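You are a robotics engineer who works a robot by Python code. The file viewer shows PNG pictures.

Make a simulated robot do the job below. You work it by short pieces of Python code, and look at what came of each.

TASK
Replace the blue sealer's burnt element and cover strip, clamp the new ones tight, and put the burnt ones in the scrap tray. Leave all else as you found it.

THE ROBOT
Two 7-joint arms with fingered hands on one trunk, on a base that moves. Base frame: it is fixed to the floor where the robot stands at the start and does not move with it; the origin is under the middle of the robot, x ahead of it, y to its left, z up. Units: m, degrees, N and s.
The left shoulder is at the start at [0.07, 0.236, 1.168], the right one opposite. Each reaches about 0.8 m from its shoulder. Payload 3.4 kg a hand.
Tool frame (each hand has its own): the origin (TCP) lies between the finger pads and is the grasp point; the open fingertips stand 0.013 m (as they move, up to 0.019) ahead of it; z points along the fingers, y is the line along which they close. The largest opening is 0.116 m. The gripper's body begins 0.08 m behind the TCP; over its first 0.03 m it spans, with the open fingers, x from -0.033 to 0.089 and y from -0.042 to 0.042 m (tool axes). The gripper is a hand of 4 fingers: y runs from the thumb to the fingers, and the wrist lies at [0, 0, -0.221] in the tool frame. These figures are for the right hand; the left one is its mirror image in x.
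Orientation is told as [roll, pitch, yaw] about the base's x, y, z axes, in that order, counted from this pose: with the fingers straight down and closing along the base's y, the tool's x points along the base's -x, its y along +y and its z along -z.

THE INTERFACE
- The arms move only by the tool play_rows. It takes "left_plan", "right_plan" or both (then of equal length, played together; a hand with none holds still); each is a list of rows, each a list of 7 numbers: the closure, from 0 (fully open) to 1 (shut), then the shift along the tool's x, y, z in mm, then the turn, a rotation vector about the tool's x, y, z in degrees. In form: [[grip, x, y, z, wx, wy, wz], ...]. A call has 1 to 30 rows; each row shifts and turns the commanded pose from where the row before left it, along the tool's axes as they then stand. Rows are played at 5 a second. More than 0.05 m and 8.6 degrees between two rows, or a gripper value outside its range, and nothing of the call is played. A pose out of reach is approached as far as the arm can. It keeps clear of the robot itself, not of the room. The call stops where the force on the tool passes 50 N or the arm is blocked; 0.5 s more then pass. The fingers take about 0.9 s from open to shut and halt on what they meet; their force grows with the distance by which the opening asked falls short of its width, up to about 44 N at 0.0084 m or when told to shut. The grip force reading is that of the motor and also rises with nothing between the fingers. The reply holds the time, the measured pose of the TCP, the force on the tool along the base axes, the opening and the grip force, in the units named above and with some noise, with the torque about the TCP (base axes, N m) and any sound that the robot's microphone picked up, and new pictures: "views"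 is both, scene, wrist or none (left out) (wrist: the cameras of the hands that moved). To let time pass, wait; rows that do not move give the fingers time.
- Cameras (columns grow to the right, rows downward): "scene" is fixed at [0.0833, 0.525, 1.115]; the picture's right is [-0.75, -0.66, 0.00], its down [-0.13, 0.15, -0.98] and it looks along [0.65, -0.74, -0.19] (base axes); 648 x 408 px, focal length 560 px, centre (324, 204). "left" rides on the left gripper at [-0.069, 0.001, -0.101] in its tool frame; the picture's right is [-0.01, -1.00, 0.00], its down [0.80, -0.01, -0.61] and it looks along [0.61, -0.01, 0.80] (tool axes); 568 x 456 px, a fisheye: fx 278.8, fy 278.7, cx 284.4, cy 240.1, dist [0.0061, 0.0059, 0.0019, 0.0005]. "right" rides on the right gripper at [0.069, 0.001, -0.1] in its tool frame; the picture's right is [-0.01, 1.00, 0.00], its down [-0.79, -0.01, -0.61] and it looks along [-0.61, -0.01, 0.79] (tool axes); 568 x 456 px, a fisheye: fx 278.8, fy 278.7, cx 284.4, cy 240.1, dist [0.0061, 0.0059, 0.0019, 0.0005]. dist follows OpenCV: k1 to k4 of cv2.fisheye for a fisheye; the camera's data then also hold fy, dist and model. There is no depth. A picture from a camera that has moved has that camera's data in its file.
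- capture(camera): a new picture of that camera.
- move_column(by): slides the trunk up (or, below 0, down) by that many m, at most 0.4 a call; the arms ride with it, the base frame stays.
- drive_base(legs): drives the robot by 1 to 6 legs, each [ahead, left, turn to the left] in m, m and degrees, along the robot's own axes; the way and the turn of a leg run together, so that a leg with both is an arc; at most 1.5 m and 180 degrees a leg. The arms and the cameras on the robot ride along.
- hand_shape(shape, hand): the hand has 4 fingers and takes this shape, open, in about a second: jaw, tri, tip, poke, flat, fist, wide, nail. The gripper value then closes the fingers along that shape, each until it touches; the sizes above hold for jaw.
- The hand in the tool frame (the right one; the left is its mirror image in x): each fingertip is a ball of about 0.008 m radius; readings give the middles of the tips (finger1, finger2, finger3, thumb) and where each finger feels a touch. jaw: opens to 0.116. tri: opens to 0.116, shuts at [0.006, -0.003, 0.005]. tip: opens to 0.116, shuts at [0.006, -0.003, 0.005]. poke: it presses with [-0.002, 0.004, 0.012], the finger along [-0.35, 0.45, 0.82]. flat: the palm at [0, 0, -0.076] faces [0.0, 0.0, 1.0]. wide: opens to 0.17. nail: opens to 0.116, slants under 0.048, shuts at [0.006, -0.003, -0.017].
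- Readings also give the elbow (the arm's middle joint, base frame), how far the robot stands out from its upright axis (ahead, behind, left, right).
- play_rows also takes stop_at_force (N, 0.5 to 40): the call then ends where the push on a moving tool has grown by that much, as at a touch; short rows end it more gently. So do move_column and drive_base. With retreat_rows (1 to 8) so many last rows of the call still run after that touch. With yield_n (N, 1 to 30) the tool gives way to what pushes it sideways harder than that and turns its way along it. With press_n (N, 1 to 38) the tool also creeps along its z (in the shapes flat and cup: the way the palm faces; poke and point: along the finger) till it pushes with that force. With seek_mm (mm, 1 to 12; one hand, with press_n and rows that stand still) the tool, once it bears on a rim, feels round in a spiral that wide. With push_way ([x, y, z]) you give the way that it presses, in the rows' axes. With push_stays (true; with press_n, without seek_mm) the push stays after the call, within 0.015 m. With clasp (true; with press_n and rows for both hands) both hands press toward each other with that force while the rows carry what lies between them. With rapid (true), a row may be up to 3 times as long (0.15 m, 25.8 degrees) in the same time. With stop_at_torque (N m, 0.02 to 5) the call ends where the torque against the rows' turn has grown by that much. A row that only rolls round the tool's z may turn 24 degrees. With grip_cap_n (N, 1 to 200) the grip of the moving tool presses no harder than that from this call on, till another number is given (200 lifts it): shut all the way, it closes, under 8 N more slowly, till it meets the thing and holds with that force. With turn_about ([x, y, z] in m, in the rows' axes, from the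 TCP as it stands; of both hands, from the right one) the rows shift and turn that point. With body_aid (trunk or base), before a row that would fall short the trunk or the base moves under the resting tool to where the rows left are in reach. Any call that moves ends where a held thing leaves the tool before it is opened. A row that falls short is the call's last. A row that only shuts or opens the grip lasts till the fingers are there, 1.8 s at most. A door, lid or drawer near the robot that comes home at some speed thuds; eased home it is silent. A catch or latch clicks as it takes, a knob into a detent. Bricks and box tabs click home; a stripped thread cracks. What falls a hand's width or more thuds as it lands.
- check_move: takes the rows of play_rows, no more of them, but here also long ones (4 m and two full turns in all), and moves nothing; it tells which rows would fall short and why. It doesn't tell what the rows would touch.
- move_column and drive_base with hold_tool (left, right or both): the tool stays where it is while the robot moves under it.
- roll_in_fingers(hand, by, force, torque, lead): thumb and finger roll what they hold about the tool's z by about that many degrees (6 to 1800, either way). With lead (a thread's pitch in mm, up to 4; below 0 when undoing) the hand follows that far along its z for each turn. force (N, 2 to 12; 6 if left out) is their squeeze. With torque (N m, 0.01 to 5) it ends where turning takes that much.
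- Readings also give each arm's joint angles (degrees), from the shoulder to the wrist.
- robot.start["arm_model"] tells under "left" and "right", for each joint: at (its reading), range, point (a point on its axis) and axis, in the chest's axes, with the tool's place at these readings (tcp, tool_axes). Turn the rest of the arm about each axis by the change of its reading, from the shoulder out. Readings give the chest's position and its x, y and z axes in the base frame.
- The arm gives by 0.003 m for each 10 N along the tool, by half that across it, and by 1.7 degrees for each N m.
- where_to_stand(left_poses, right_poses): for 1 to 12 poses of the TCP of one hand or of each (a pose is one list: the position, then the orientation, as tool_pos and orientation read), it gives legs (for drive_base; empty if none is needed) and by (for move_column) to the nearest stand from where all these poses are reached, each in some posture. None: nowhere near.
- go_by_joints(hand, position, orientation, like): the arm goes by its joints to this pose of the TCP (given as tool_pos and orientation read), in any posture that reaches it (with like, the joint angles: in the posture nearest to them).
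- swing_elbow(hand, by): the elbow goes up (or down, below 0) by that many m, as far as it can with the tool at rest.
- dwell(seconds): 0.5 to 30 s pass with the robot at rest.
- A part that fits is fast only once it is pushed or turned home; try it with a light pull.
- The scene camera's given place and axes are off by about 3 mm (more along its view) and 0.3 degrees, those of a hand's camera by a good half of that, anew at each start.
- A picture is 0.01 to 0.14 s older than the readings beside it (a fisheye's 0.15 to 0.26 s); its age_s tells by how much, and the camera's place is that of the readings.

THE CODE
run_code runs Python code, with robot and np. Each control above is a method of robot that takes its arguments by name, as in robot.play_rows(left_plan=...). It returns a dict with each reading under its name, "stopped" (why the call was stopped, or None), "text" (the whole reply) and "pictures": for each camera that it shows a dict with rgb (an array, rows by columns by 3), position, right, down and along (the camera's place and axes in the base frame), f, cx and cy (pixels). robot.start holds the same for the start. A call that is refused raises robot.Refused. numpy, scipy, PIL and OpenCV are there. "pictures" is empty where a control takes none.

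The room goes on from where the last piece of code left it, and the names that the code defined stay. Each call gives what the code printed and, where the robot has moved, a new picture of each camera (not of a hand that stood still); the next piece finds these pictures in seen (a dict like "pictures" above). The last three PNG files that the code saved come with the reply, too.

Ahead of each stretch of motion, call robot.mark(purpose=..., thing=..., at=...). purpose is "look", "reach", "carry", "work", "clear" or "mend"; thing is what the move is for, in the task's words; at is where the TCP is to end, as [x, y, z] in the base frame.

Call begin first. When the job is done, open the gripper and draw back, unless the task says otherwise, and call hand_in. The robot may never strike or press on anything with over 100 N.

Request:
begin()

```text
The code runs in /workdir/runs/start0.
clock: 0.0
left_tool_pos: [0.5611, 0.0974, 1.1027]
left_orientation: [0.1, 0.1, 0.0]
left_contact_force: [0.1, -0.1, 0.3]
left_ft_torque: [-0.01, 0.01, -0.03]
left_finger_gap: 0.1159
left_grasp_force: 0.0
left_shape: jaw
left_fingertips: [[-0.0196, 0.066, 0.0049], [0.0185, 0.0656, 0.0047], [0.0188, -0.0654, 0.0044], [-0.0193, -0.0657, 0.0049]]
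left_joint angles: [101.2, 15.5, -77.6, 59.4, -88.4, 108.7, -44.7]
left_elbow: [0.3364, 0.2827, 1.2276]
right_tool_pos: [0.4263, -0.2501, 1.0087]
right_orientation: [0.1, 0.1, 0.1]
right_contact_force: [0.4, -0.7, 0.0]
right_ft_torque: [0.0, 0.0, -0.01]
right_finger_gap: 0.1157
right_grasp_force: 0.0
right_shape: jaw
right_fingertips: [[0.0186, 0.0664, 0.0054], [-0.0192, 0.0657, 0.005], [-0.0189, -0.0662, 0.0052], [0.0184, -0.0653, 0.0051]]
right_joint angles: [61.7, 55.3, -45.2, 115.0, -96.3, 115.2, 142.1]
right_elbow: [0.2298, -0.4507, 1.1065]
trunk travel left (down, up): [-0.675, 0.265]
robot x, y, heading: [0.0032, 0.0018, 0.1]
stands out: [0.656, 0.263, 0.354, 0.527]
chest position: [0.0031, 0.0003, 1.1688]
chest axes: [[1.0, 0.0, -0.0031], [0.0, 1.0, 0.0008], [0.0031, -0.0008, 1.0]]
at 0 s; pictures: scene, right, left
```

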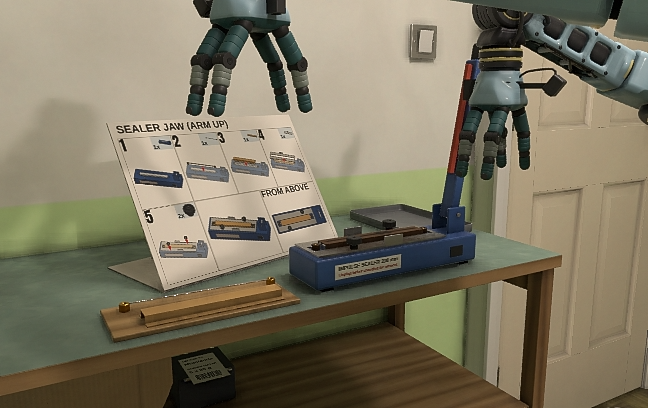

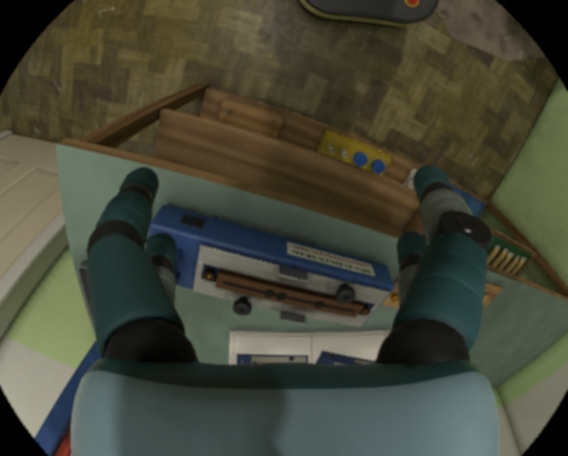

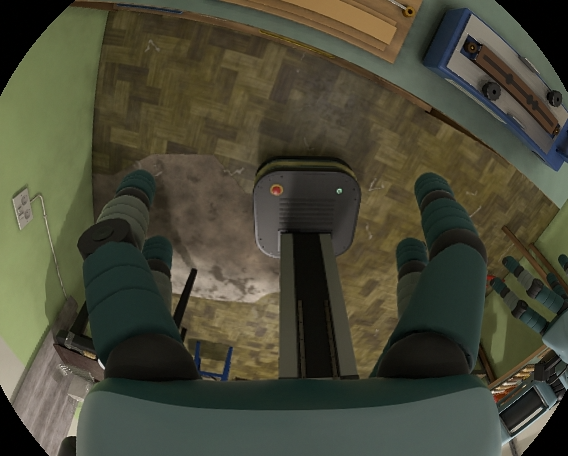

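```python
from PIL import Image
import cv2, os
print(robot.start.keys())
P=robot.start['pictures']
for k,v in P.items():
    print(k,{a:(b if a!='rgb' else b.shape) for a,b in v.items()})
def crop(p,box,s,name):
    im=Image.fromarray(p['rgb'] if isinstance(p,dict) else p).crop(box)
    im=im.resize((int(im.width*s),int(im.height*s)),Image.BICUBIC); im.save(name); return im
crop(P['scene'],(100,105,340,300),5,'a.png')
crop(P['scene'],(275,180,485,300),6,'b.png')
crop(P['scene'],(90,265,310,350),6,'c.png')
print(robot.start['arm_model'])
print(os.listdir('.'))
```

```text
dict_keys(['stopped', 'text', 'clock', 'left_tool_pos', 'left_orientation', 'left_contact_force', 'left_ft_torque', 'left_finger_gap', 'left_grasp_force', 'left_shape', 'left_fingertips', 'left_joint angles', 'left_elbow', 'right_tool_pos', 'right_orientation', 'right_contact_force', 'right_ft_torque', 'right_finger_gap', 'right_grasp_force', 'right_shape', 'right_fingertips', 'right_joint angles', 'right_elbow', 'trunk travel left (down, up)', 'robot x, y, heading', 'stands out', 'chest position', 'chest axes', 'pictures', 'arm_model'])
scene {'position': array([0.0833, 0.525 , 1.115 ]), 'right': array([-0.7534, -0.6576,  0.    ]), 'down': array([-0.1282,  0.1469, -0.9808]), 'along': array([ 0.645 , -0.7389, -0.1949]), 'f': 560.5, 'cx': 324.0, 'cy': 204.0, 'age_s': 0.076, 'rgb': (408, 648, 3)}
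right {'position': array([ 0.358 , -0.2497,  1.1085]), 'right': array([0.0099, 1.    , 0.0029]), 'down': array([ 0.7952, -0.0096,  0.6062]), 'along': array([ 0.6062, -0.0037, -0.7952]), 'f': 278.8, 'cx': 284.4, 'cy': 240.1, 'fy': 278.7, 'dist': array([0.0061, 0.0059, 0.0019, 0.0005]), 'model': 'fisheye', 'age_s': 0.196, 'rgb': (456, 568, 3)}
left {'position': array([0.6303, 0.0986, 1.2037]), 'right': array([ 8.4e-03, -1.0e+00, -5.0e-04]), 'down': array([-0.7945, -0.0069,  0.6073]), 'along': array([-0.6073, -0.0047, -0.7944]), 'f': 278.8, 'cx': 284.4, 'cy': 240.1, 'fy': 278.7, 'dist': array([0.0061, 0.0059, 0.0019, 0.0005]), 'model': 'fisheye', 'age_s': 0.187, 'rgb': (456, 568, 3)}
{'left': {'at': [101.25, 15.53, -77.58, 59.37, -88.4, 108.66, -44.72], 'range': [[-66.0, 170.0], [-23.0, 147.0], [-147.0, 147.0], [2.0, 144.0], [-164.0, 164.0], [-115.0, 115.0], [-172.0, 172.0]], 'point': [[0.0664, 0.1701, 0.0002], [0.0664, 0.237, 0.0001], [0.1438, 0.259, 0.0158], [0.3308, 0.2833, 0.0598], [0.4155, 0.2383, 0.0921], [0.5528, 0.0994, 0.159], [0.5531, 0.0993, 0.104]], 'axis': [[0.0, -1.0, 0.0008], [-0.1981, 0.0007, 0.9802], [-0.9444, -0.2679, -0.1907], [0.25, -0.208, -0.9456], [-0.665, 0.673, -0.3238], [0.7105, 0.7037, 0.0034], [-0.0053, 0.0006, 1.0]], 'slides': [False, False, False, False, False, False, False], 'tcp': [0.554, 0.0992, -0.0625], 'tool_axes': [[-1.0, -0.0001, -0.0053], [-0.0001, 1.0, -0.0006], [0.0053, -0.0006, -1.0]]}, 'right': {'at': [61.75, 55.33, -45.17, 115.02, -96.31, 115.17, 142.07], 'range': [[-66.0, 170.0], [-23.0, 147.0], [-147.0, 147.0], [2.0, 144.0], [-164.0, 164.0], [-115.0, 115.0], [-172.0, 172.0]], 'point': [[0.0664, -0.1683, 0.0004], [0.0664, -0.2352, 0.0005], [0.1075, -0.3027, -0.0214], [0.2279, -0.4486, -0.0626], [0.3051, -0.3958, -0.0238], [0.4195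, -0.2484, 0.0644], [0.4198, -0.2485, 0.0094]], 'axis': [[0.0, -1.0, 0.0008], [-0.4706, -0.0007, -0.8823], [0.502, -0.8226, -0.2671], [-0.1777, -0.4004, 0.8989], [0.5546, 0.7138, 0.4276], [-0.7884, 0.6151, -0.0042], [0.0048, -0.0006, -1.0]], 'slides': [False, False, False, False, False, False, False], 'tcp': [0.4206, -0.2486, -0.157], 'tool_axes': [[-1.0, 0.0006, -0.0048], [0.0006, 1.0, -0.0006], [0.0048, -0.0006, -1.0]]}}
['now.json', '.link', '.new', 'a.png', '.mark', 'c.png', '.shown', 'printed.txt', 'pics', 'b.png']
at 0 s; pictures: a.png, b.png, c.png
```

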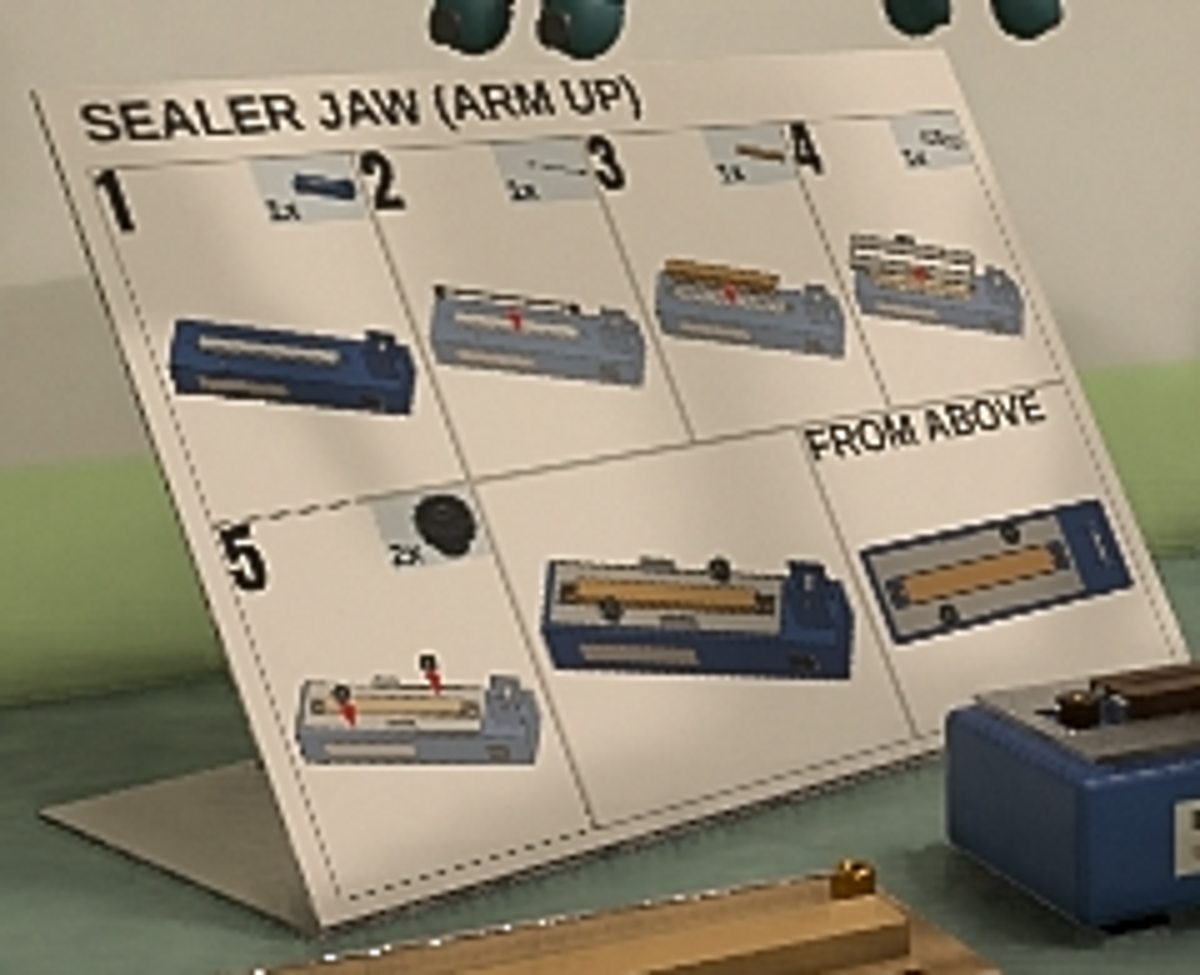

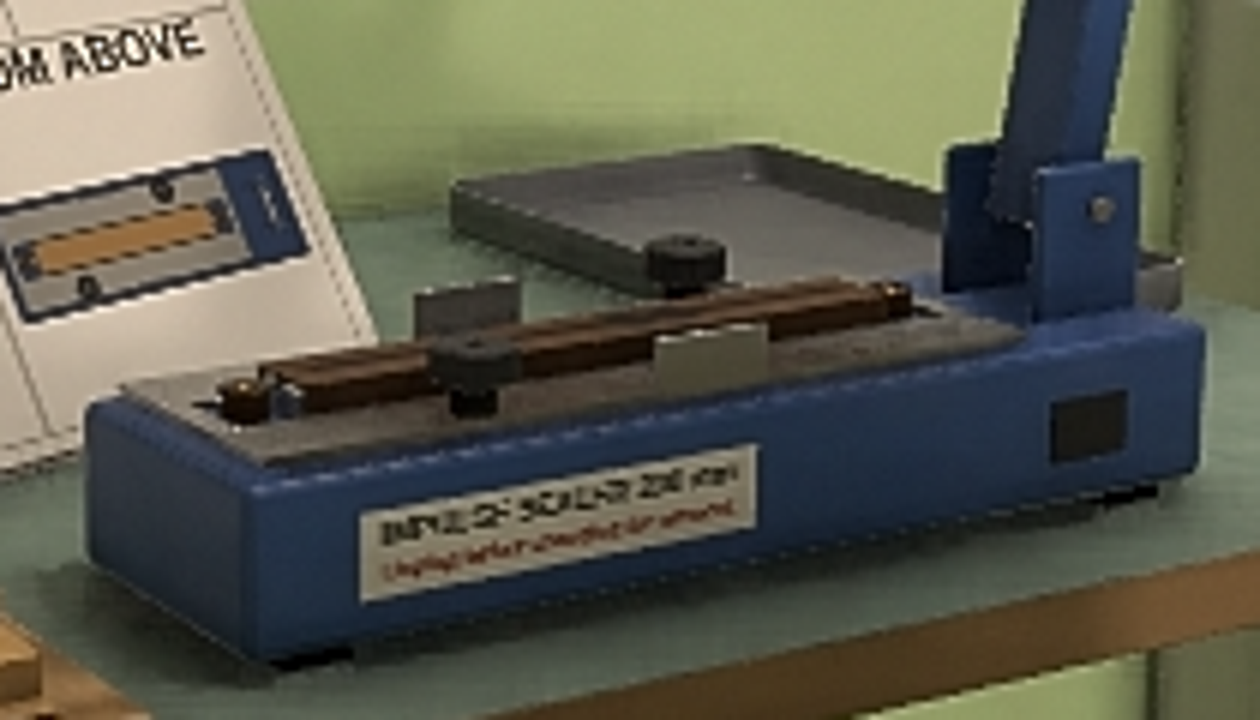

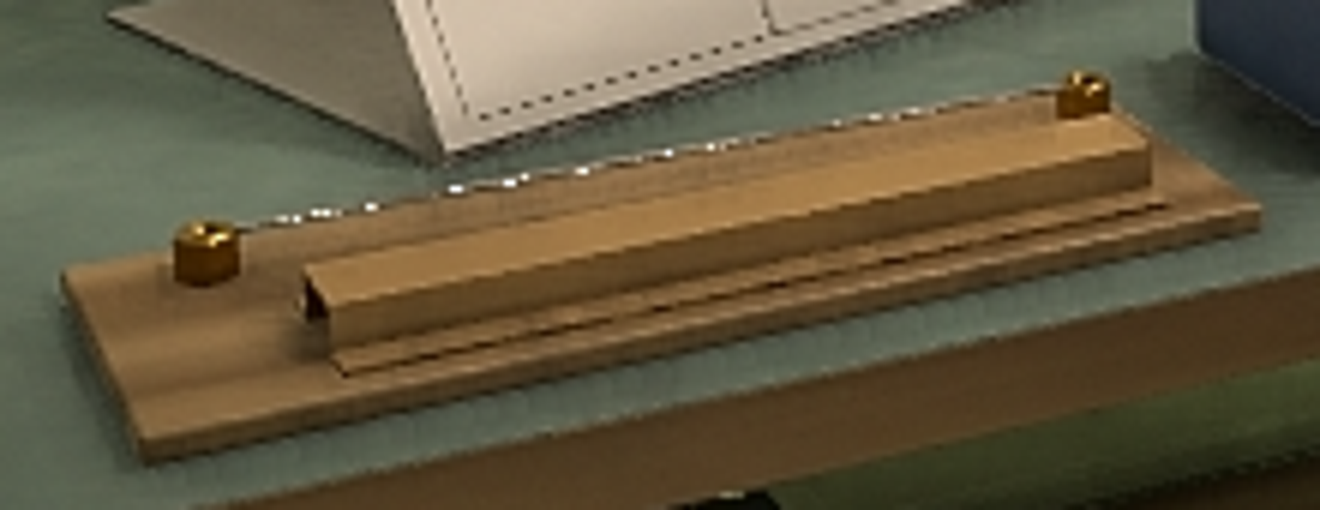

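```python
def avg(cam,n=6):
    ps=[robot.capture(camera=cam)['pictures'][cam] for i in range(n)]
    p=dict(ps[-1]); p['rgb']=np.clip(np.mean([q['rgb'].astype(float) for q in ps],0),0,255).astype(np.uint8)
    return p
S0=avg('scene');R0=avg('right');L0=avg('left')
def crop(p,box,s,name,g=1.0):
    a=(p['rgb'] if isinstance(p,dict) else p)
    a=(255*(a/255.)**g).astype(np.uint8)
    im=Image.fromarray(a).crop(box)
    im=im.resize((int(im.width*s),int(im.height*s)),Image.LANCZOS); im.save(name); return im
crop(R0,(140,195,410,345),5,'a.png',0.7)
crop(L0,(410,0,568,180),6,'b.png',0.7)
crop(S0,(275,180,485,300),6,'c.png',0.7)
```

```text
at 0 s; pictures: a.png, b.png, c.png
```

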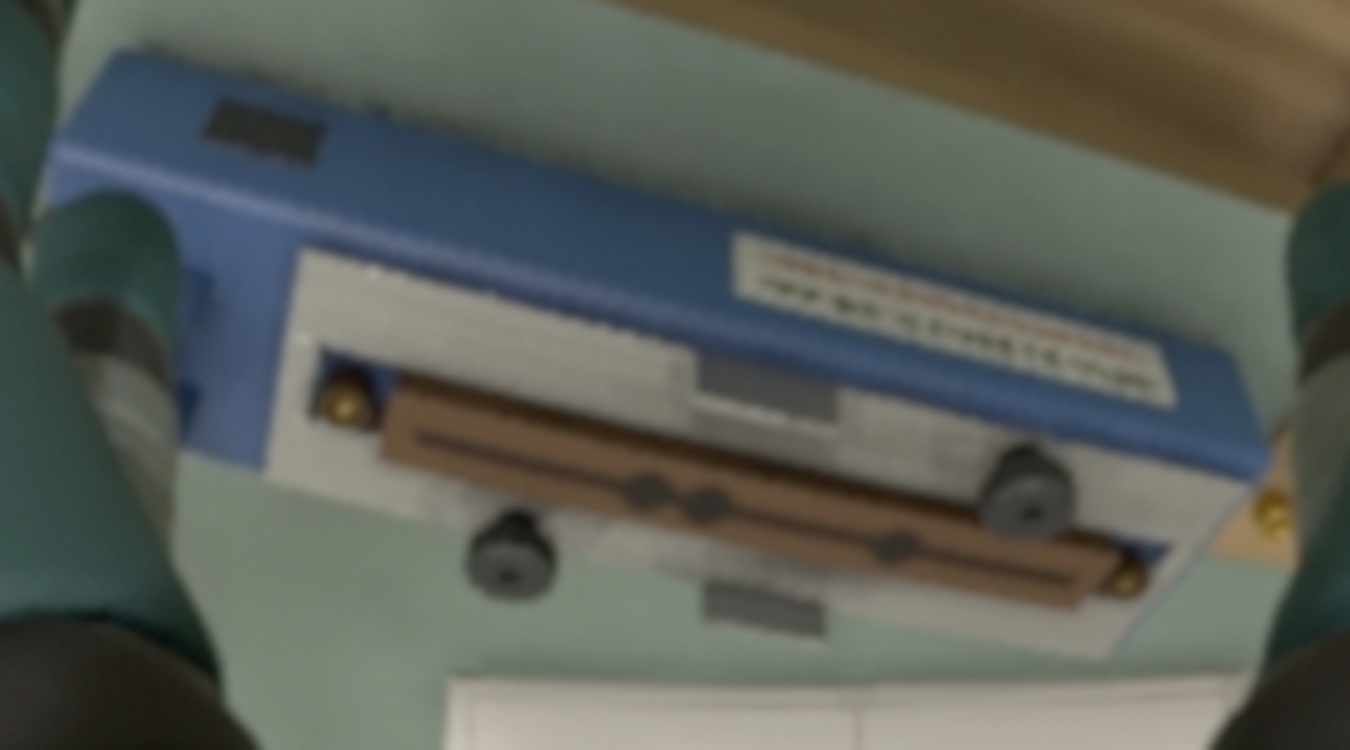

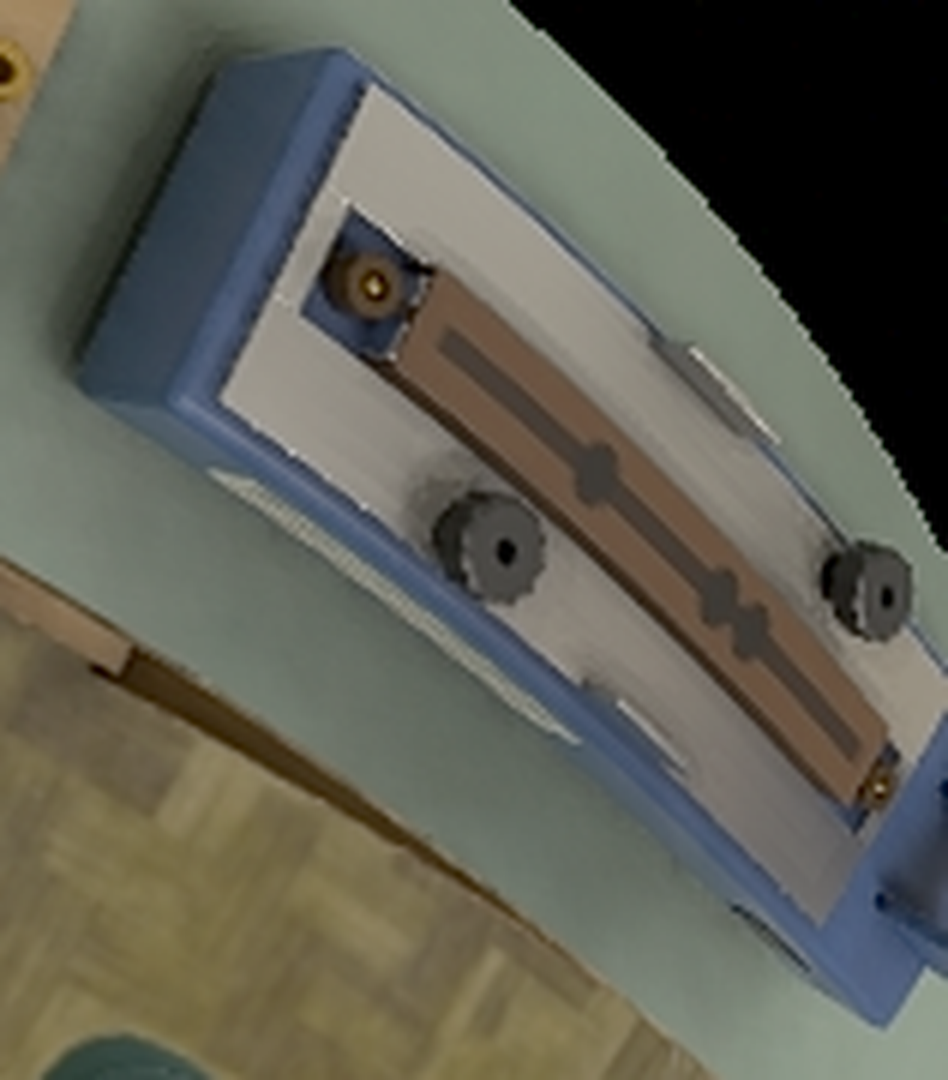

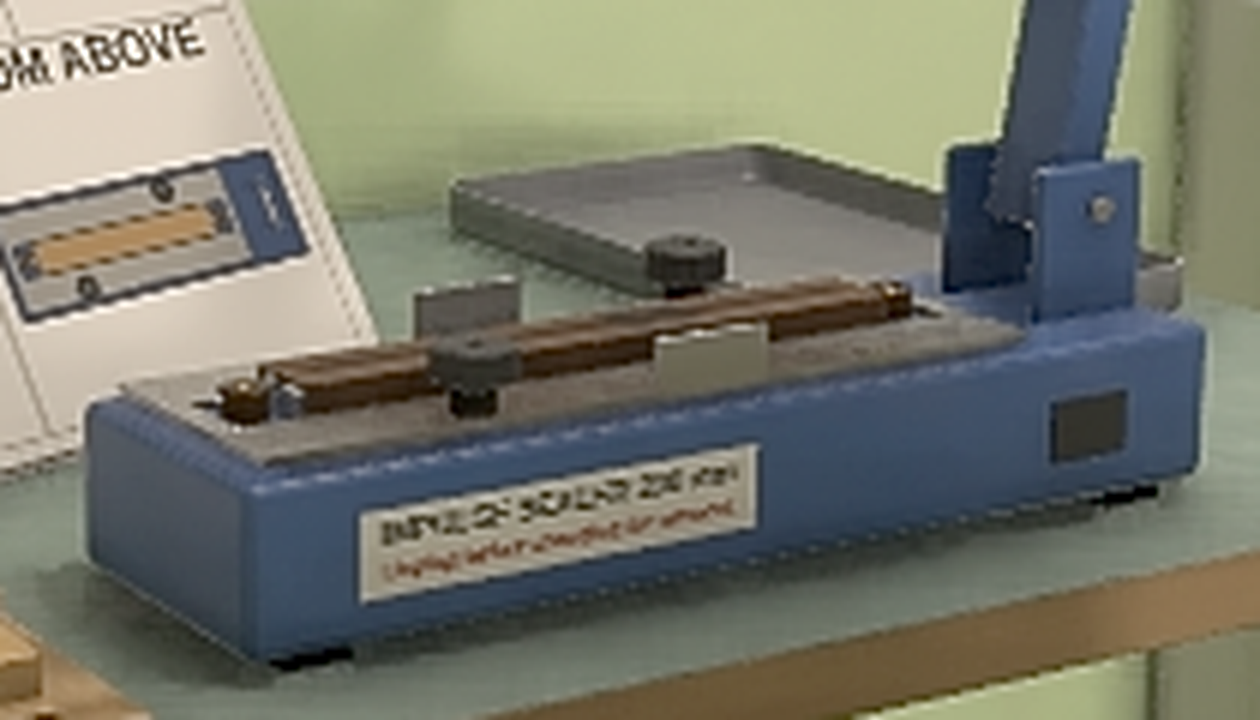

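```python
from scipy.spatial.transform import Rotation as Rot
from scipy.optimize import least_squares
np.set_printoptions(precision=4,suppress=True,linewidth=160)
def axes(p):
    M=np.array([p['right'],p['down'],p['along']],float)
    U,_,Vt=np.linalg.svd(M); return U@Vt
def proj(p,X):
    X=np.atleast_2d(np.array(X,float)); c=(X-p['position'])@axes(p).T
    if p.get('model')=='fisheye':
        r=np.hypot(c[:,0],c[:,1])+1e-12; th=np.arctan2(r,c[:,2]); k=p['dist']
        td=th*(1+k[0]*th**2+k[1]*th**4+k[2]*th**6+k[3]*th**8)
        return np.c_[p['cx']+p['f']*td*c[:,0]/r,p['cy']+p['fy']*td*c[:,1]/r]
    return np.c_[p['cx']+p['f']*c[:,0]/c[:,2],p['cy']+p['f']*c[:,1]/c[:,2]]
def ray(p,u,v):
    if p.get('model')=='fisheye':
        a=(u-p['cx'])/p['f'];b=(v-p['cy'])/p['fy'];td=np.hypot(a,b)+1e-12;k=p['dist'];th=td
        for i in range(20): th=td/(1+k[0]*th**2+k[1]*th**4+k[2]*th**6+k[3]*th**8)
        d=np.array([np.sin(th)*a/td,np.sin(th)*b/td,np.cos(th)])
    else:
        d=np.array([(u-p['cx'])/p['f'],(v-p['cy'])/p['f'],1.]);d/=np.linalg.norm(d)
    return d@axes(p)
def onz(p,u,v,z):
    d=ray(p,u,v);return p['position']+d*(z-p['position'][2])/d[2]
def tri(obs):
    A=np.zeros((3,3));b=np.zeros(3)
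    for p,u,v in obs:
        d=ray(p,u,v);M=np.eye(3)-np.outer(d,d);A+=M;b+=M@p['position']
    X=np.linalg.solve(A,b)
    return X,[np.round(proj(p,X)[0]-[u,v],1).tolist() for p,u,v in obs]
s=lambda u,v:(S0,275+u/6,180+v/6)
r=lambda u,v:(R0,140+u/5,195+v/5)
l=lambda u,v:(L0,410+u/6,v/6)
pts={'A':[s(475,345),r(1030,513),l(506,551)],'B':[s(687,242),r(510,575),l(887,597)],
'P1':[s(243,386),r(1126,578),l(373,287)],'P2':[s(890,289),r(344,406),l(879,789)],
'pl_nearL':[s(265,462),r(1255,483),l(220,402)],'pl_farL':[s(120,385),r(1105,657),l(371,84)],
'pl_nearR':[s(1028,335),r(303,250),l(822,925)],
'tabN_L':[s(657,339),r(835,424),l(620,700)],'tabN_R':[s(767,324),r(697,398),l(688,775)],
'tabF_L':[s(416,291),r(826,638),l(692,347)],'tabF_R':[s(520,278),r(703,617),l(778,442)],
'cov_farL':[s(260,368),r(1080,606),l(440,268)],'cov_farR':[s(835,279),r(382,457),l(888,738)]}
T0={}
for k,o in pts.items():
    X,e=tri(o);T0[k]=X;print(k,X,e)
crop(L0,(220,0,440,80),6,'a.png',0.8)
crop(S0,(100,105,340,300),5,'b.png')
crop(S0,(330,30,580,290),4,'c.png',0.8)
```

```text
A [ 0.6275 -0.1736  0.8815] [[0.2, 1.3], [-0.2, 2.2], [-0.3, 0.9]]
B [ 0.6507 -0.3083  0.8825] [[0.3, 1.6], [-0.3, 2.9], [-0.4, 0.9]]
P1 [ 0.6766 -0.135   0.868 ] [[0.6, 1.9], [-0.0, 2.9], [-0.4, 1.0]]
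P2 [ 0.6008 -0.346   0.8692] [[0.7, 1.4], [-0.1, 3.0], [-0.3, 0.6]]
pl_nearL [ 0.6419 -0.1033  0.8622] [[-0.1, 0.9], [-0.7, 2.0], [-0.8, 1.3]]
pl_farL [ 0.7223 -0.132   0.8624] [[-0.2, 0.9], [-0.4, 1.7], [-0.5, 1.2]]
pl_nearR [ 0.556  -0.3495  0.8621] [[0.3, 1.2], [-0.4, 2.9], [-0.5, 0.8]]
tabN_L [ 0.6012 -0.2243  0.8765] [[1.0, 2.0], [-0.0, 4.0], [-0.6, 0.8]]
tabN_R [ 0.5882 -0.257   0.8773] [[0.1, 1.6], [0.2, 2.3], [0.3, 1.0]]
tabF_L [ 0.6887 -0.2232  0.8766] [[0.0, 1.8], [-0.4, 3.0], [-0.5, 1.3]]
tabF_R [ 0.6762 -0.258   0.8769] [[0.3, 1.3], [-0.4, 2.7], [-0.7, 0.8]]
cov_farL [ 0.6845 -0.1491  0.8704] [[-0.1, 1.0], [-0.8, 2.4], [-1.2, 1.4]]
cov_farR [ 0.6158 -0.3385  0.8719] [[0.6, 1.1], [-0.2, 2.7], [-0.6, 0.4]]
at 0 s; pictures: a.png, b.png, c.png
```

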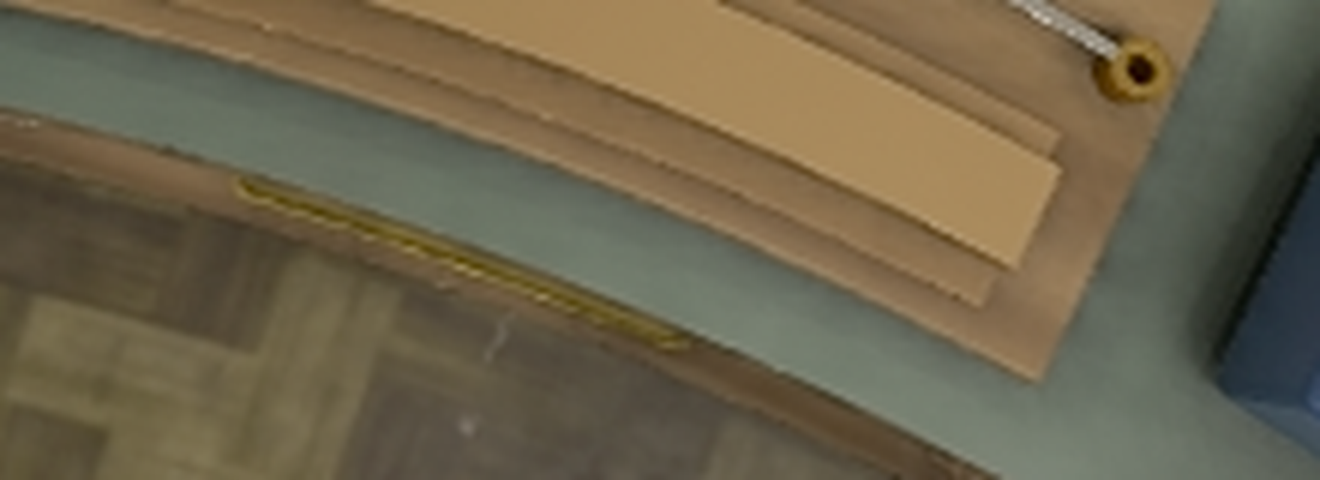

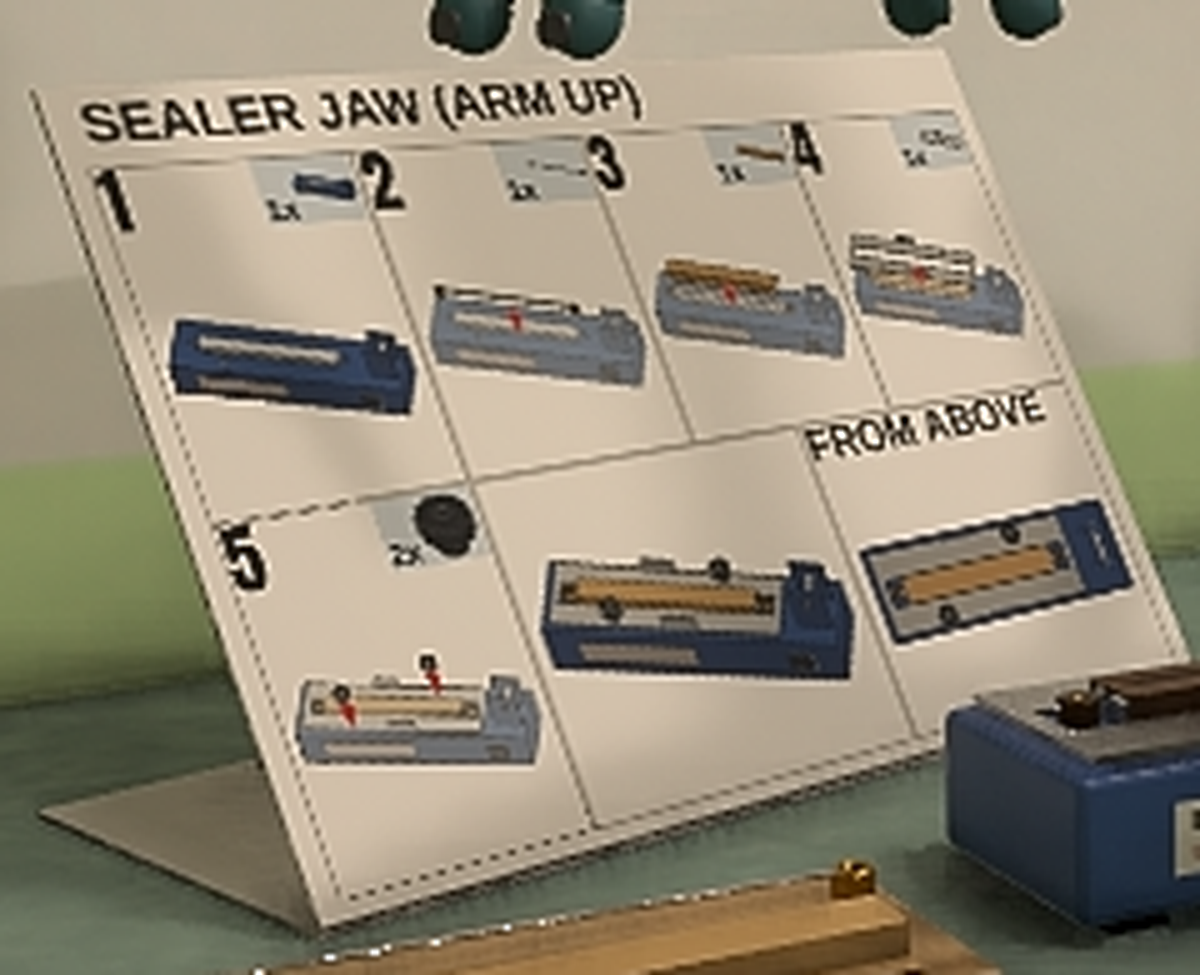

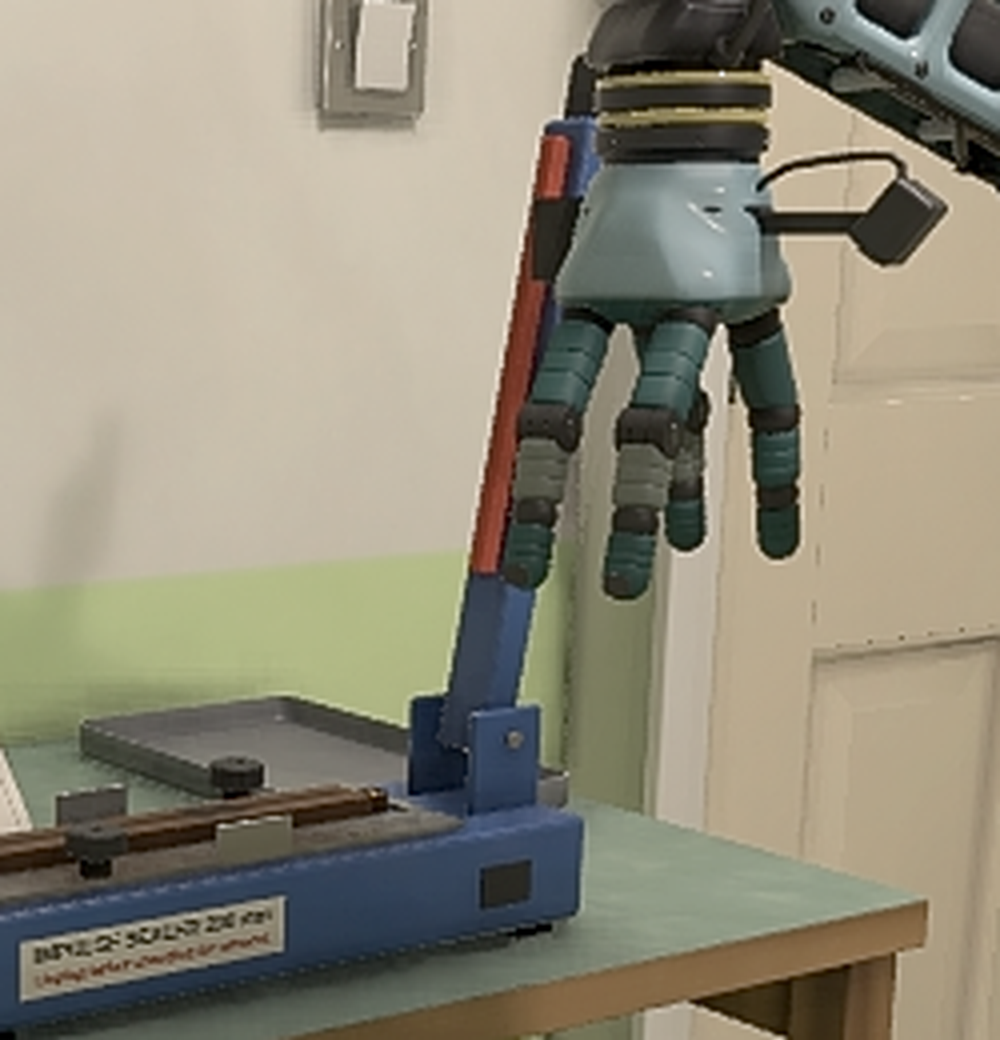

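```python
s2=lambda u,v:(S0,90+u/6,265+v/6)
l2=lambda u,v:(L0,220+u/6,v/6)
for k,o in {'ringR':[s2(1084,80),l2(1141,68),r(1273,515)],'boardNR':[s2(1260,205),l2(1040,380)],'covNR':[s2(1150,140),l2(1015,268)],'covFR':[s2(1125,112),l2(1062,170)],'flNR':[s2(1168,203),l2(980,306)],
 'tablecornerR':[(S0,330+925/4,30+901/4),(R0,57,144)]}.items():
    X,e=tri(o);T0[k]=X;print(k,X,e)
C=(T0['P1']+T0['P2'])/2; eu=T0['P1']-T0['P2'];eu[2]=0;eu/=np.linalg.norm(eu); ev=np.array([eu[1],-eu[0],0])
print(C,eu,ev)
def loc(X): d=np.array(X)-C; return np.array([d@ev,d@eu,X[2]])
for k in T0: print(k,loc(T0[k]))
```

```text
ringR [ 0.7109 -0.0646  0.8195] [[0.2, 2.3], [0.1, 1.6], [-0.0, 2.9]]
boardNR [ 0.6345 -0.0505  0.8111] [[-0.6, 0.2], [0.5, 0.5]]
covNR [ 0.6591 -0.0366  0.8261] [[-0.6, 0.2], [0.5, 0.5]]
covFR [ 0.6826 -0.0479  0.8246] [[-1.9, 0.5], [1.6, 1.6]]
flNR [ 0.6499 -0.0337  0.8127] [[-0.5, 0.1], [0.4, 0.4]]
tablecornerR [ 0.4206 -0.5557  0.8088] [[0.6, -0.0], [0.5, 0.6]]
[ 0.6387 -0.2405  0.8686] [0.3382 0.9411 0.    ] [ 0.9411 -0.3382  0.    ]
A [-0.0332  0.0591  0.8815]
B [ 0.0342 -0.0598  0.8825]
P1 [-0.      0.1121  0.868 ]
P2 [-0.     -0.1121  0.8692]
pl_nearL [-0.0434  0.1301  0.8622]
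pl_farL [0.0419 0.1304 0.8624]
pl_nearR [-0.0409 -0.1305  0.8621]
tabN_L [-0.0408  0.0026  0.8765]
tabN_R [-0.0419 -0.0326  0.8773]
tabF_L [0.0411 0.0332 0.8766]
tabF_R [ 0.0412 -0.0038  0.8769]
cov_farL [0.0122 0.1015 0.8704]
cov_farR [ 0.0116 -0.1     0.8719]
ringR [0.0085 0.1899 0.8195]
boardNR [-0.0682  0.1774  0.8111]
covNR [-0.0498  0.1988  0.8261]
covFR [-0.0238  0.1961  0.8246]
flNR [-0.0594  0.1984  0.8127]
tablecornerR [-0.0986 -0.3704  0.8088]
at 0 s; pictures: none, as the robot has not moved
```

```python
s3=lambda u,v:(S0,330+u/4,30+v/4)
s4=lambda u,v:(S0,100+u/5,105+v/5)
def oz(o,z): return loc(onz(*o,z))
zt=0.806
print('tray rim corners',[oz(s3(*q),zt+0.02) for q in [(82,722),(285,697),(568,773)]], oz(s3(82,752),zt), oz(s3(565,805),zt))
print('card',oz(s4(325,930),zt),oz(s4(40,815),zt))
print('table edge',oz((S0,0,377),zt),oz((S0,562,255),zt),oz((S0,0,284),zt),oz((S0,340,217),zt), oz((S0,480,231),zt))
print('board',[oz(s2(*q),zt+.006) for q in [(62,275),(143,440),(1260,205)]])
print('ringL',oz(s2(207,231),0.8215),'ringR',oz(s2(1084,80),0.8215))
print('cover',[oz(s2(*q),0.826) for q in [(305,267),(330,305),(1150,140),(1125,112)]], oz(s2(345,375),0.812))
print('sealer foot',oz(s(300,668),zt),oz(s(1130,500),zt))
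# card corners in right cam
print(tri([s4(945,48),r(450,680)]), loc(tri([s4(945,48),r(450,680)])[0]))
# arm
def onv(o,v):
    p=o[0];d=ray(*o);t=(v-(p['position']-C)@ev)/(d@ev);return loc(p['position']+t*d)
print('arm',[onv(s3(*q),0) for q in [(485,572),(555,137),(580,58),(450,700)]], onv(s3(513,740),-0.022))
Image.fromarray((255*(R0['rgb']/255.)**0.7).astype(np.uint8)).resize((1136,912),Image.LANCZOS).save('a.png')
Image.fromarray(S0['rgb']).resize((1296,816),Image.LANCZOS).save('b.png')
```

```text
tray rim corners [array([ 0.3837, -0.1923,  0.826 ]), array([ 0.3866, -0.3514,  0.826 ]), array([ 0.1318, -0.3582,  0.826 ])] [ 0.3866 -0.1943  0.806 ] [ 0.1364 -0.3617  0.806 ]
card [0.0804 0.3415 0.806 ] [0.2503 0.4019 0.806 ]
table edge [-0.1075  0.568   0.806 ] [-0.0914 -0.3803  0.806 ] [0.246  0.5707 0.806 ] [ 0.4094 -0.1772  0.806 ] [ 0.1284 -0.3808  0.806 ]
board [array([0.0266, 0.4448, 0.812 ]), array([-0.078 ,  0.4431,  0.812 ]), array([-0.0701,  0.1774,  0.812 ])]
ringL [0.0136 0.4137 0.8215] ringR [0.0136 0.188  0.8215]
cover [array([-0.0325,  0.4001,  0.826 ]), array([-0.0578,  0.3999,  0.826 ]), array([-0.0492,  0.1976,  0.826 ]), array([-0.0269,  0.1943,  0.826 ])] [-0.0647  0.3989  0.812 ]
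sealer foot [-0.0446  0.1202  0.806 ] [-0.0391 -0.1753  0.806 ]
(array([ 0.7184, -0.2545,  0.9954]), [[54.0, 45.7], [53.1, 81.2]]) [0.0797 0.0137 0.9954]
arm [array([-0.    , -0.1715,  0.9695]), array([-0.    , -0.2014,  1.1651]), array([-0.    , -0.2141,  1.2   ]), array([-0.    , -0.1537,  0.911 ])] [-0.022  -0.1731  0.8942]
at 0 s; pictures: a.png, b.png
```

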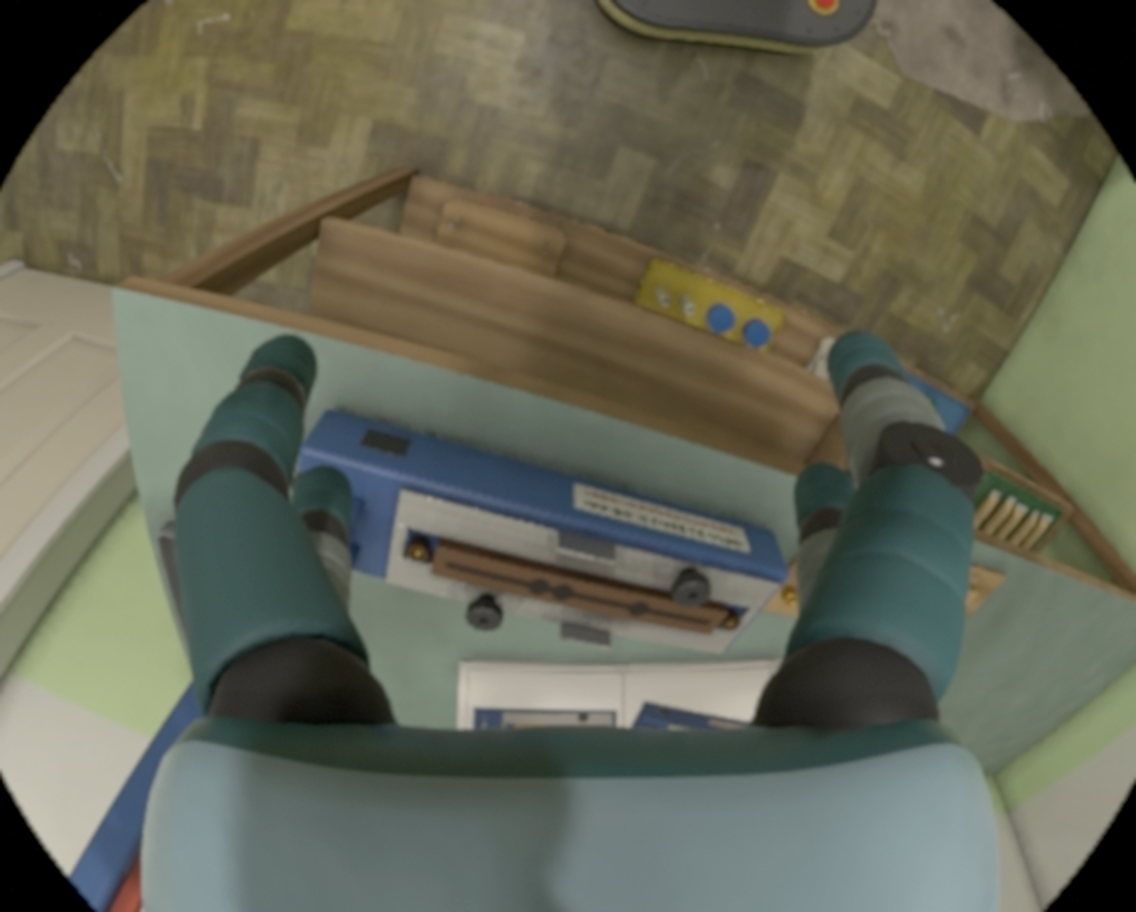

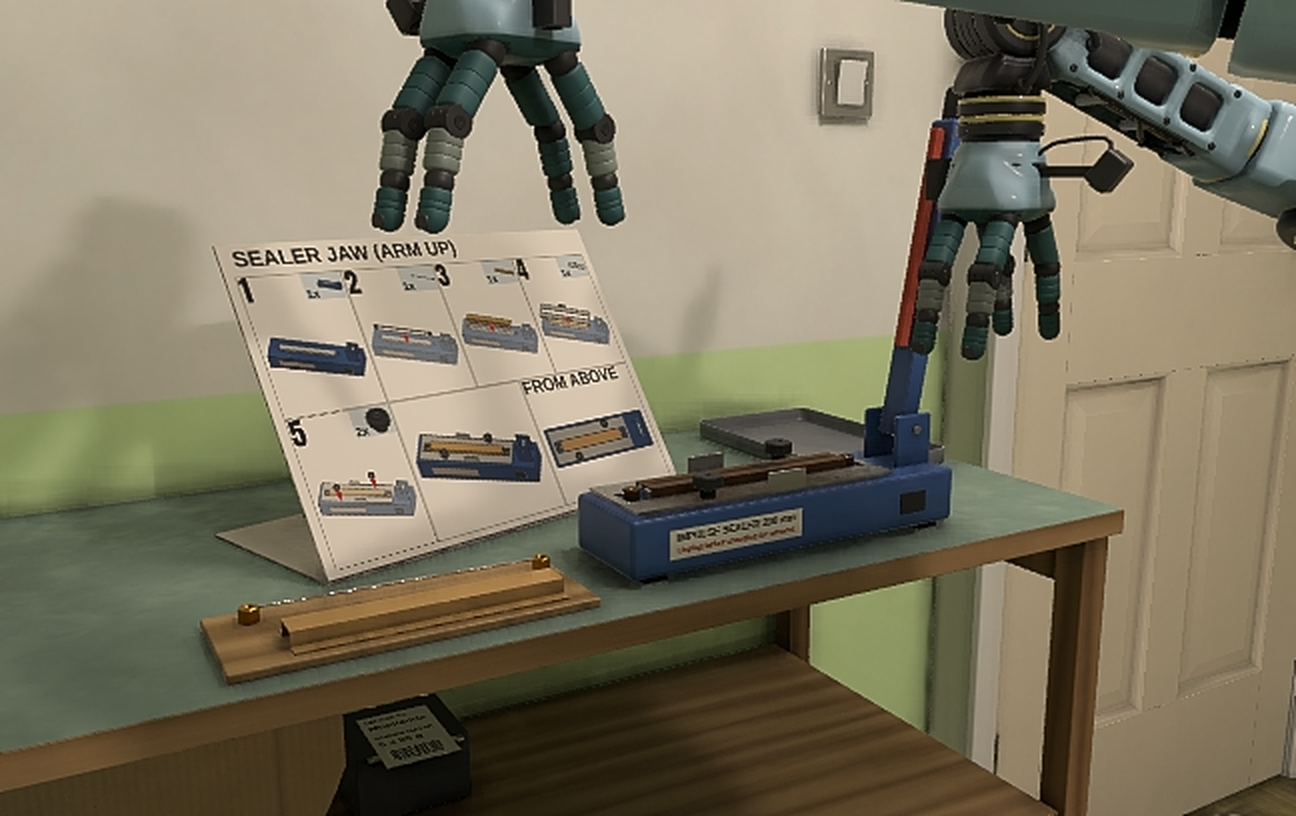

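```python
X,e=tri([(L0,276.5,190),(R0,412,1)]);print('button',X,e)
for q in [(253,200),(360,200),(306,158),(306,257),(262,168),(352,168)]: print(q,onz(L0,*q,X[2]),onz(L0,*q,X[2]-0.05))
print('card BR',oz((R0,229.5,331),zt), oz((R0,380,331),zt))
b1=onz(*s4(325,930),zt); b2=onz(R0,229.5,331,zt); d=(b2-b1);print('card width',np.linalg.norm(d))
# top corners: same lean offset
def f(x): 
    return np.r_[proj(S0,b1+x)[0]-[100+35/5,105+92/5],proj(S0,b2+x)[0]-[100+945/5,105+48/5],100*x@d]
x=least_squares(f,[0.1,0,0.2]).x;print(f(x),loc(b1+x),loc(b2+x))
print('shelf/leg', oz((R0,207,86),0.0), oz((R0,200,88),0.0))
AM=robot.start['arm_model']
def fk(hand,q):
    m=AM[hand];R=np.eye(3);t=np.zeros(3);pts=[]
    for i in range(7):
        p=np.array(m['point'][i]);a=np.array(m['axis'][i]);a=a/np.linalg.norm(a)
        pts.append(R@p+t)
        Ri=Rot.from_rotvec(a*np.radians(q[i]-m['at'][i])).as_matrix()
        t=R@(p-Ri@p)+t;R=R@Ri
    return R@np.array(m['tcp'])+t,R@np.array(m['tool_axes']).T,np.array(pts)
for h in ['left','right']:
    p,R,pts=fk(h,AM[h]['at']);print(h,p,np.linalg.norm(pts[3]-pts[1]),np.linalg.norm(pts[5]-pts[3]),np.linalg.norm(p-pts[5]))
R00=np.diag([-1.,1,-1])
def Rof(o): return Rot.from_euler('xyz',o,degrees=True).as_matrix()@R00
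def oof(R): return Rot.from_matrix(R@R00.T).as_euler('xyz',degrees=True)
YT=np.degrees(np.arctan2(ev[1],ev[0]));print(YT)
def W(v,u,z): X=C+v*ev+u*eu; return np.array([X[0],X[1],z])
for name,kw in {
 'L sealer+board':dict(left_poses=[list(W(0,0,.875))+[0,0,YT+90],list(W(0.01,0.3,.82))+[0,0,YT+90],list(W(.034,-.06,.88))+[0,0,YT]]),
 'L all':dict(left_poses=[list(W(0,0,.875))+[0,0,YT+90],list(W(0.01,0.3,.82))+[0,0,YT+90],list(W(.25,-.27,.83))+[0,0,YT+160]]),
 'R tray':dict(right_poses=[list(W(0,0,.875))+[0,0,YT-90],list(W(.25,-.27,.83))+[0,0,YT]])}.items():
    r_=robot.where_to_stand(**kw);print(name,r_['text'])
```

```text
button [0.1433 0.125  0.2519] [[0.0, -0.1], [0.1, -0.1]]
(253, 200) [0.0991 0.2174 0.2519] [0.0712 0.2236 0.2019]
(360, 200) [ 0.1064 -0.2064  0.2519] [ 0.0789 -0.2224  0.2019]
(306, 158) [0.2752 0.0184 0.2519] [0.2566 0.0142 0.2019]
(306, 257) [-0.1926 -0.0055  0.2519] [-0.2358 -0.0109  0.2019]
(262, 168) [0.2344 0.1778 0.2519] [0.2136 0.1819 0.2019]
(352, 168) [ 0.2423 -0.1554  0.2519] [ 0.2219 -0.1687  0.2019]
card BR [ 0.2003 -0.0546  0.806 ] [0.1113 0.2312 0.806 ]
card width 0.4138356365918287
[-0.0107 -0.7304  0.0217  0.9552 -0.1219] [0.2261 0.3887 1.0654] [ 0.3461 -0.0074  1.0654]
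shelf/leg [-0.073  -0.3511  0.    ] [-0.0585 -0.3767  0.    ]
left [ 0.554   0.0992 -0.0625] 0.27498207214289444 0.30486693818779365 0.22150334083259332
right [ 0.4206 -0.2486 -0.157 ] 0.2749607608368874 0.30482716414388006 0.22140282292689945
-19.767530726190625
L sealer+board legs: [[0.225, -0.225, 0.0], [0.0, 0.0, -15.0]]
by: 0.0
L all legs: [[0.15, -0.3, 0.0], [0.0, 0.0, -60.0]]
by: -0.1
R tray legs: [[0.225, -0.225, 0.0], [0.0, 0.0, 15.0]]
by: 0.0
at 0 s; pictures: scene
```

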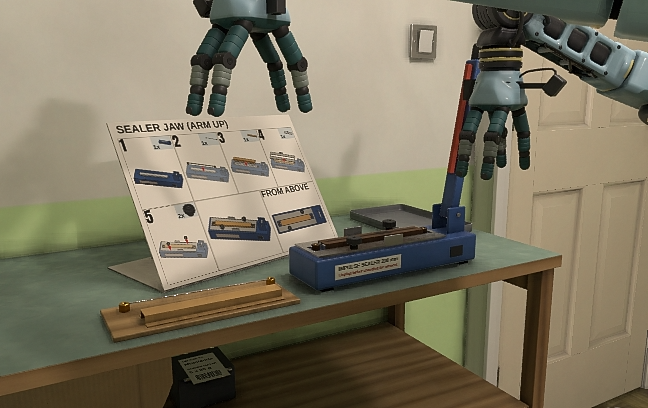

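```python
def Rz(a): return Rot.from_euler('z',a,degrees=True).as_matrix()
def ik(hand,chest,hd,pos,R,q0,wz=0.3):
    Rb=Rz(hd);p=Rb.T@(pos-chest);Rt=Rb.T@R
    rg=np.array(AM[hand]['range'])
    def f(q):
        a,b,pts=fk(hand,q)
        return np.r_[100*(a-p),20*Rot.from_matrix(b@Rt.T).as_rotvec(),wz*(pts[3][2]+0.3)]
    s_=least_squares(f,np.clip(q0,rg[:,0]+3,rg[:,1]-3),bounds=(rg[:,0]+2,rg[:,1]-2))
    a,b,pts=fk(hand,s_.x)
    return s_.x,np.linalg.norm(a-p),pts@Rb.T+chest
def segd(a,b,c,d):
    t=np.linspace(0,1,30)[:,None];A=a+t*(b-a);B=c+t*(d-c)
    return np.linalg.norm(A[:,None]-B[None],axis=2).min()
ARM0,ARM1=W(0,-0.17,0.89),W(0,-0.222,1.2)
def tiltR(yaw,dv,du,ang):
    # wrist leans toward (dv,du)
    d=dv*ev+du*eu;d/=np.linalg.norm(d);ax=np.cross([0,0,1],d)
    return Rot.from_rotvec(ax*np.radians(ang)).as_matrix()@Rof([0,0,yaw])
poses=[('left','A',W(-.034,.06,.885),Rof([0,0,YT])),('left','B',W(.034,-.06,.885),Rof([0,0,YT])),('left','nutpark',W(.105,0,.83),Rof([0,0,YT])),
('left','ctr',W(0,0,.87),Rof([0,0,YT+90])),('left','tray',W(.25,-.27,.84),tiltR(YT+155,-.6,.8,33)),
('left','el',W(.012,.3,.82),Rof([0,0,YT+90])),('left','cov',W(-.04,.3,.82),Rof([0,0,YT+90])),('left','covup',W(-.04,.3,.92),Rof([0,0,YT+90])),
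('right','ctr',W(0,0,.875),Rof([0,0,YT+90])),('right','park',W(-.17,-.28,.95),Rof([0,0,YT+90]))]
for v0,u0,h,zc in [(-.42,-.07,-18,1.168),(-.42,-.08,-12,1.2)]:
    print(v0,u0,h,zc,W(v0,u0,0),YT+h)
    q={k:np.array(AM[k]['at']) for k in AM}
    for hand,n,p,R in poses:
        qq,e,pts=ik(hand,W(v0,u0,zc),YT+h,p,R,q[hand]);q[hand]=qq
        print(hand,n,qq.round(0),'err %.4f'%e,'elb',loc(pts[3]).round(2),'clr %.3f'%segd(pts[3],pts[5],ARM0,ARM1))
```

```text
-0.42 -0.07 -18 1.168 [ 0.2198 -0.1643  0.    ] -37.76753072619063
left A [  11.   52.  -19.  137. -120.  113.  -22.] err 0.0000 elb [-0.16  0.32  1.  ] clr 0.265
left B [  42.   33.  -45.  110. -124.  113.  -18.] err 0.0000 elb [-0.08  0.21  1.  ] clr 0.148
left nutpark [  28.   24.  -22.   97. -147.  113.  -47.] err 0.0000 elb [-0.12  0.19  0.95] clr 0.221
left ctr [  27.   42.  -35.  124. -125.  113.   70.] err 0.0000 elb [-0.12  0.26  0.99] clr 0.201
left tray [  59.  -12.  -15.   29. -162.   58.   97.] err 0.0000 elb [-0.07 -0.    1.06] clr 0.118
left el [ -17.   31.   36.  114. -142.  113.    2.] err 0.0000 elb [-0.28  0.29  0.94] clr 0.486
left cov [ -27.   24.   42.  125. -141.  113.    1.] err 0.0000 elb [-0.33  0.29  0.94] clr 0.490
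left covup [ -43.   47.   57.  130. -111.  113.   20.] err 0.0000 elb [-0.32  0.37  1.03] clr 0.507
right ctr [  77.  -21.  -90.   61. -103.   87.   64.] err 0.0050 elb [-0.16 -0.27  1.11] clr 0.107
right park [  56.   42.  -58.  138. -102.  113.   68.] err 0.0000 elb [-0.3  -0.53  1.06] clr 0.181
-0.42 -0.08 -12 1.2 [ 0.2164 -0.1737  0.    ] -31.767530726190625
left A [  14.   43.  -26.  130. -130.  113.  -30.] err 0.0000 elb [-0.2  0.3  1. ] clr 0.265
left B [  38.   23.  -44.  103. -136.  113.  -27.] err 0.0000 elb [-0.12  0.19  1.01] clr 0.148
left nutpark [  27.   10.  -19.   87. -162.  110.  -59.] err 0.0000 elb [-0.15  0.14  0.97] clr 0.221
left ctr [  25.   32.  -37.  117. -136.  113.   61.] err 0.0000 elb [-0.16  0.24  0.99] clr 0.201
left tray [ 71. -14. -90.  11. -87.  39.  97.] err 0.0139 elb [-0.09 -0.    1.12] clr 0.114
left el [ 62.  38. -66.   4. -97.  96. -25.] err 0.0858 elb [-0.07  0.24  1.1 ] clr 0.442
left cov [ 57.  41. -61.   4. -97.  99. -29.] err 0.1052 elb [-0.08  0.25  1.09] clr 0.457
left covup [ 72.  44. -89.   4. -78. 113. -29.] err 0.1247 elb [-0.07  0.26  1.14] clr 0.471
right ctr [  54.  -21.  -68.   60. -137.  100.   58.] err 0.0000 elb [-0.18 -0.25  1.07] clr 0.117
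right park [  43.   47.  -53.  142. -110.  113.   69.] err 0.0018 elb [-0.29 -0.53  1.06] clr 0.177
at 0 s; pictures: none, as the robot has not moved
```

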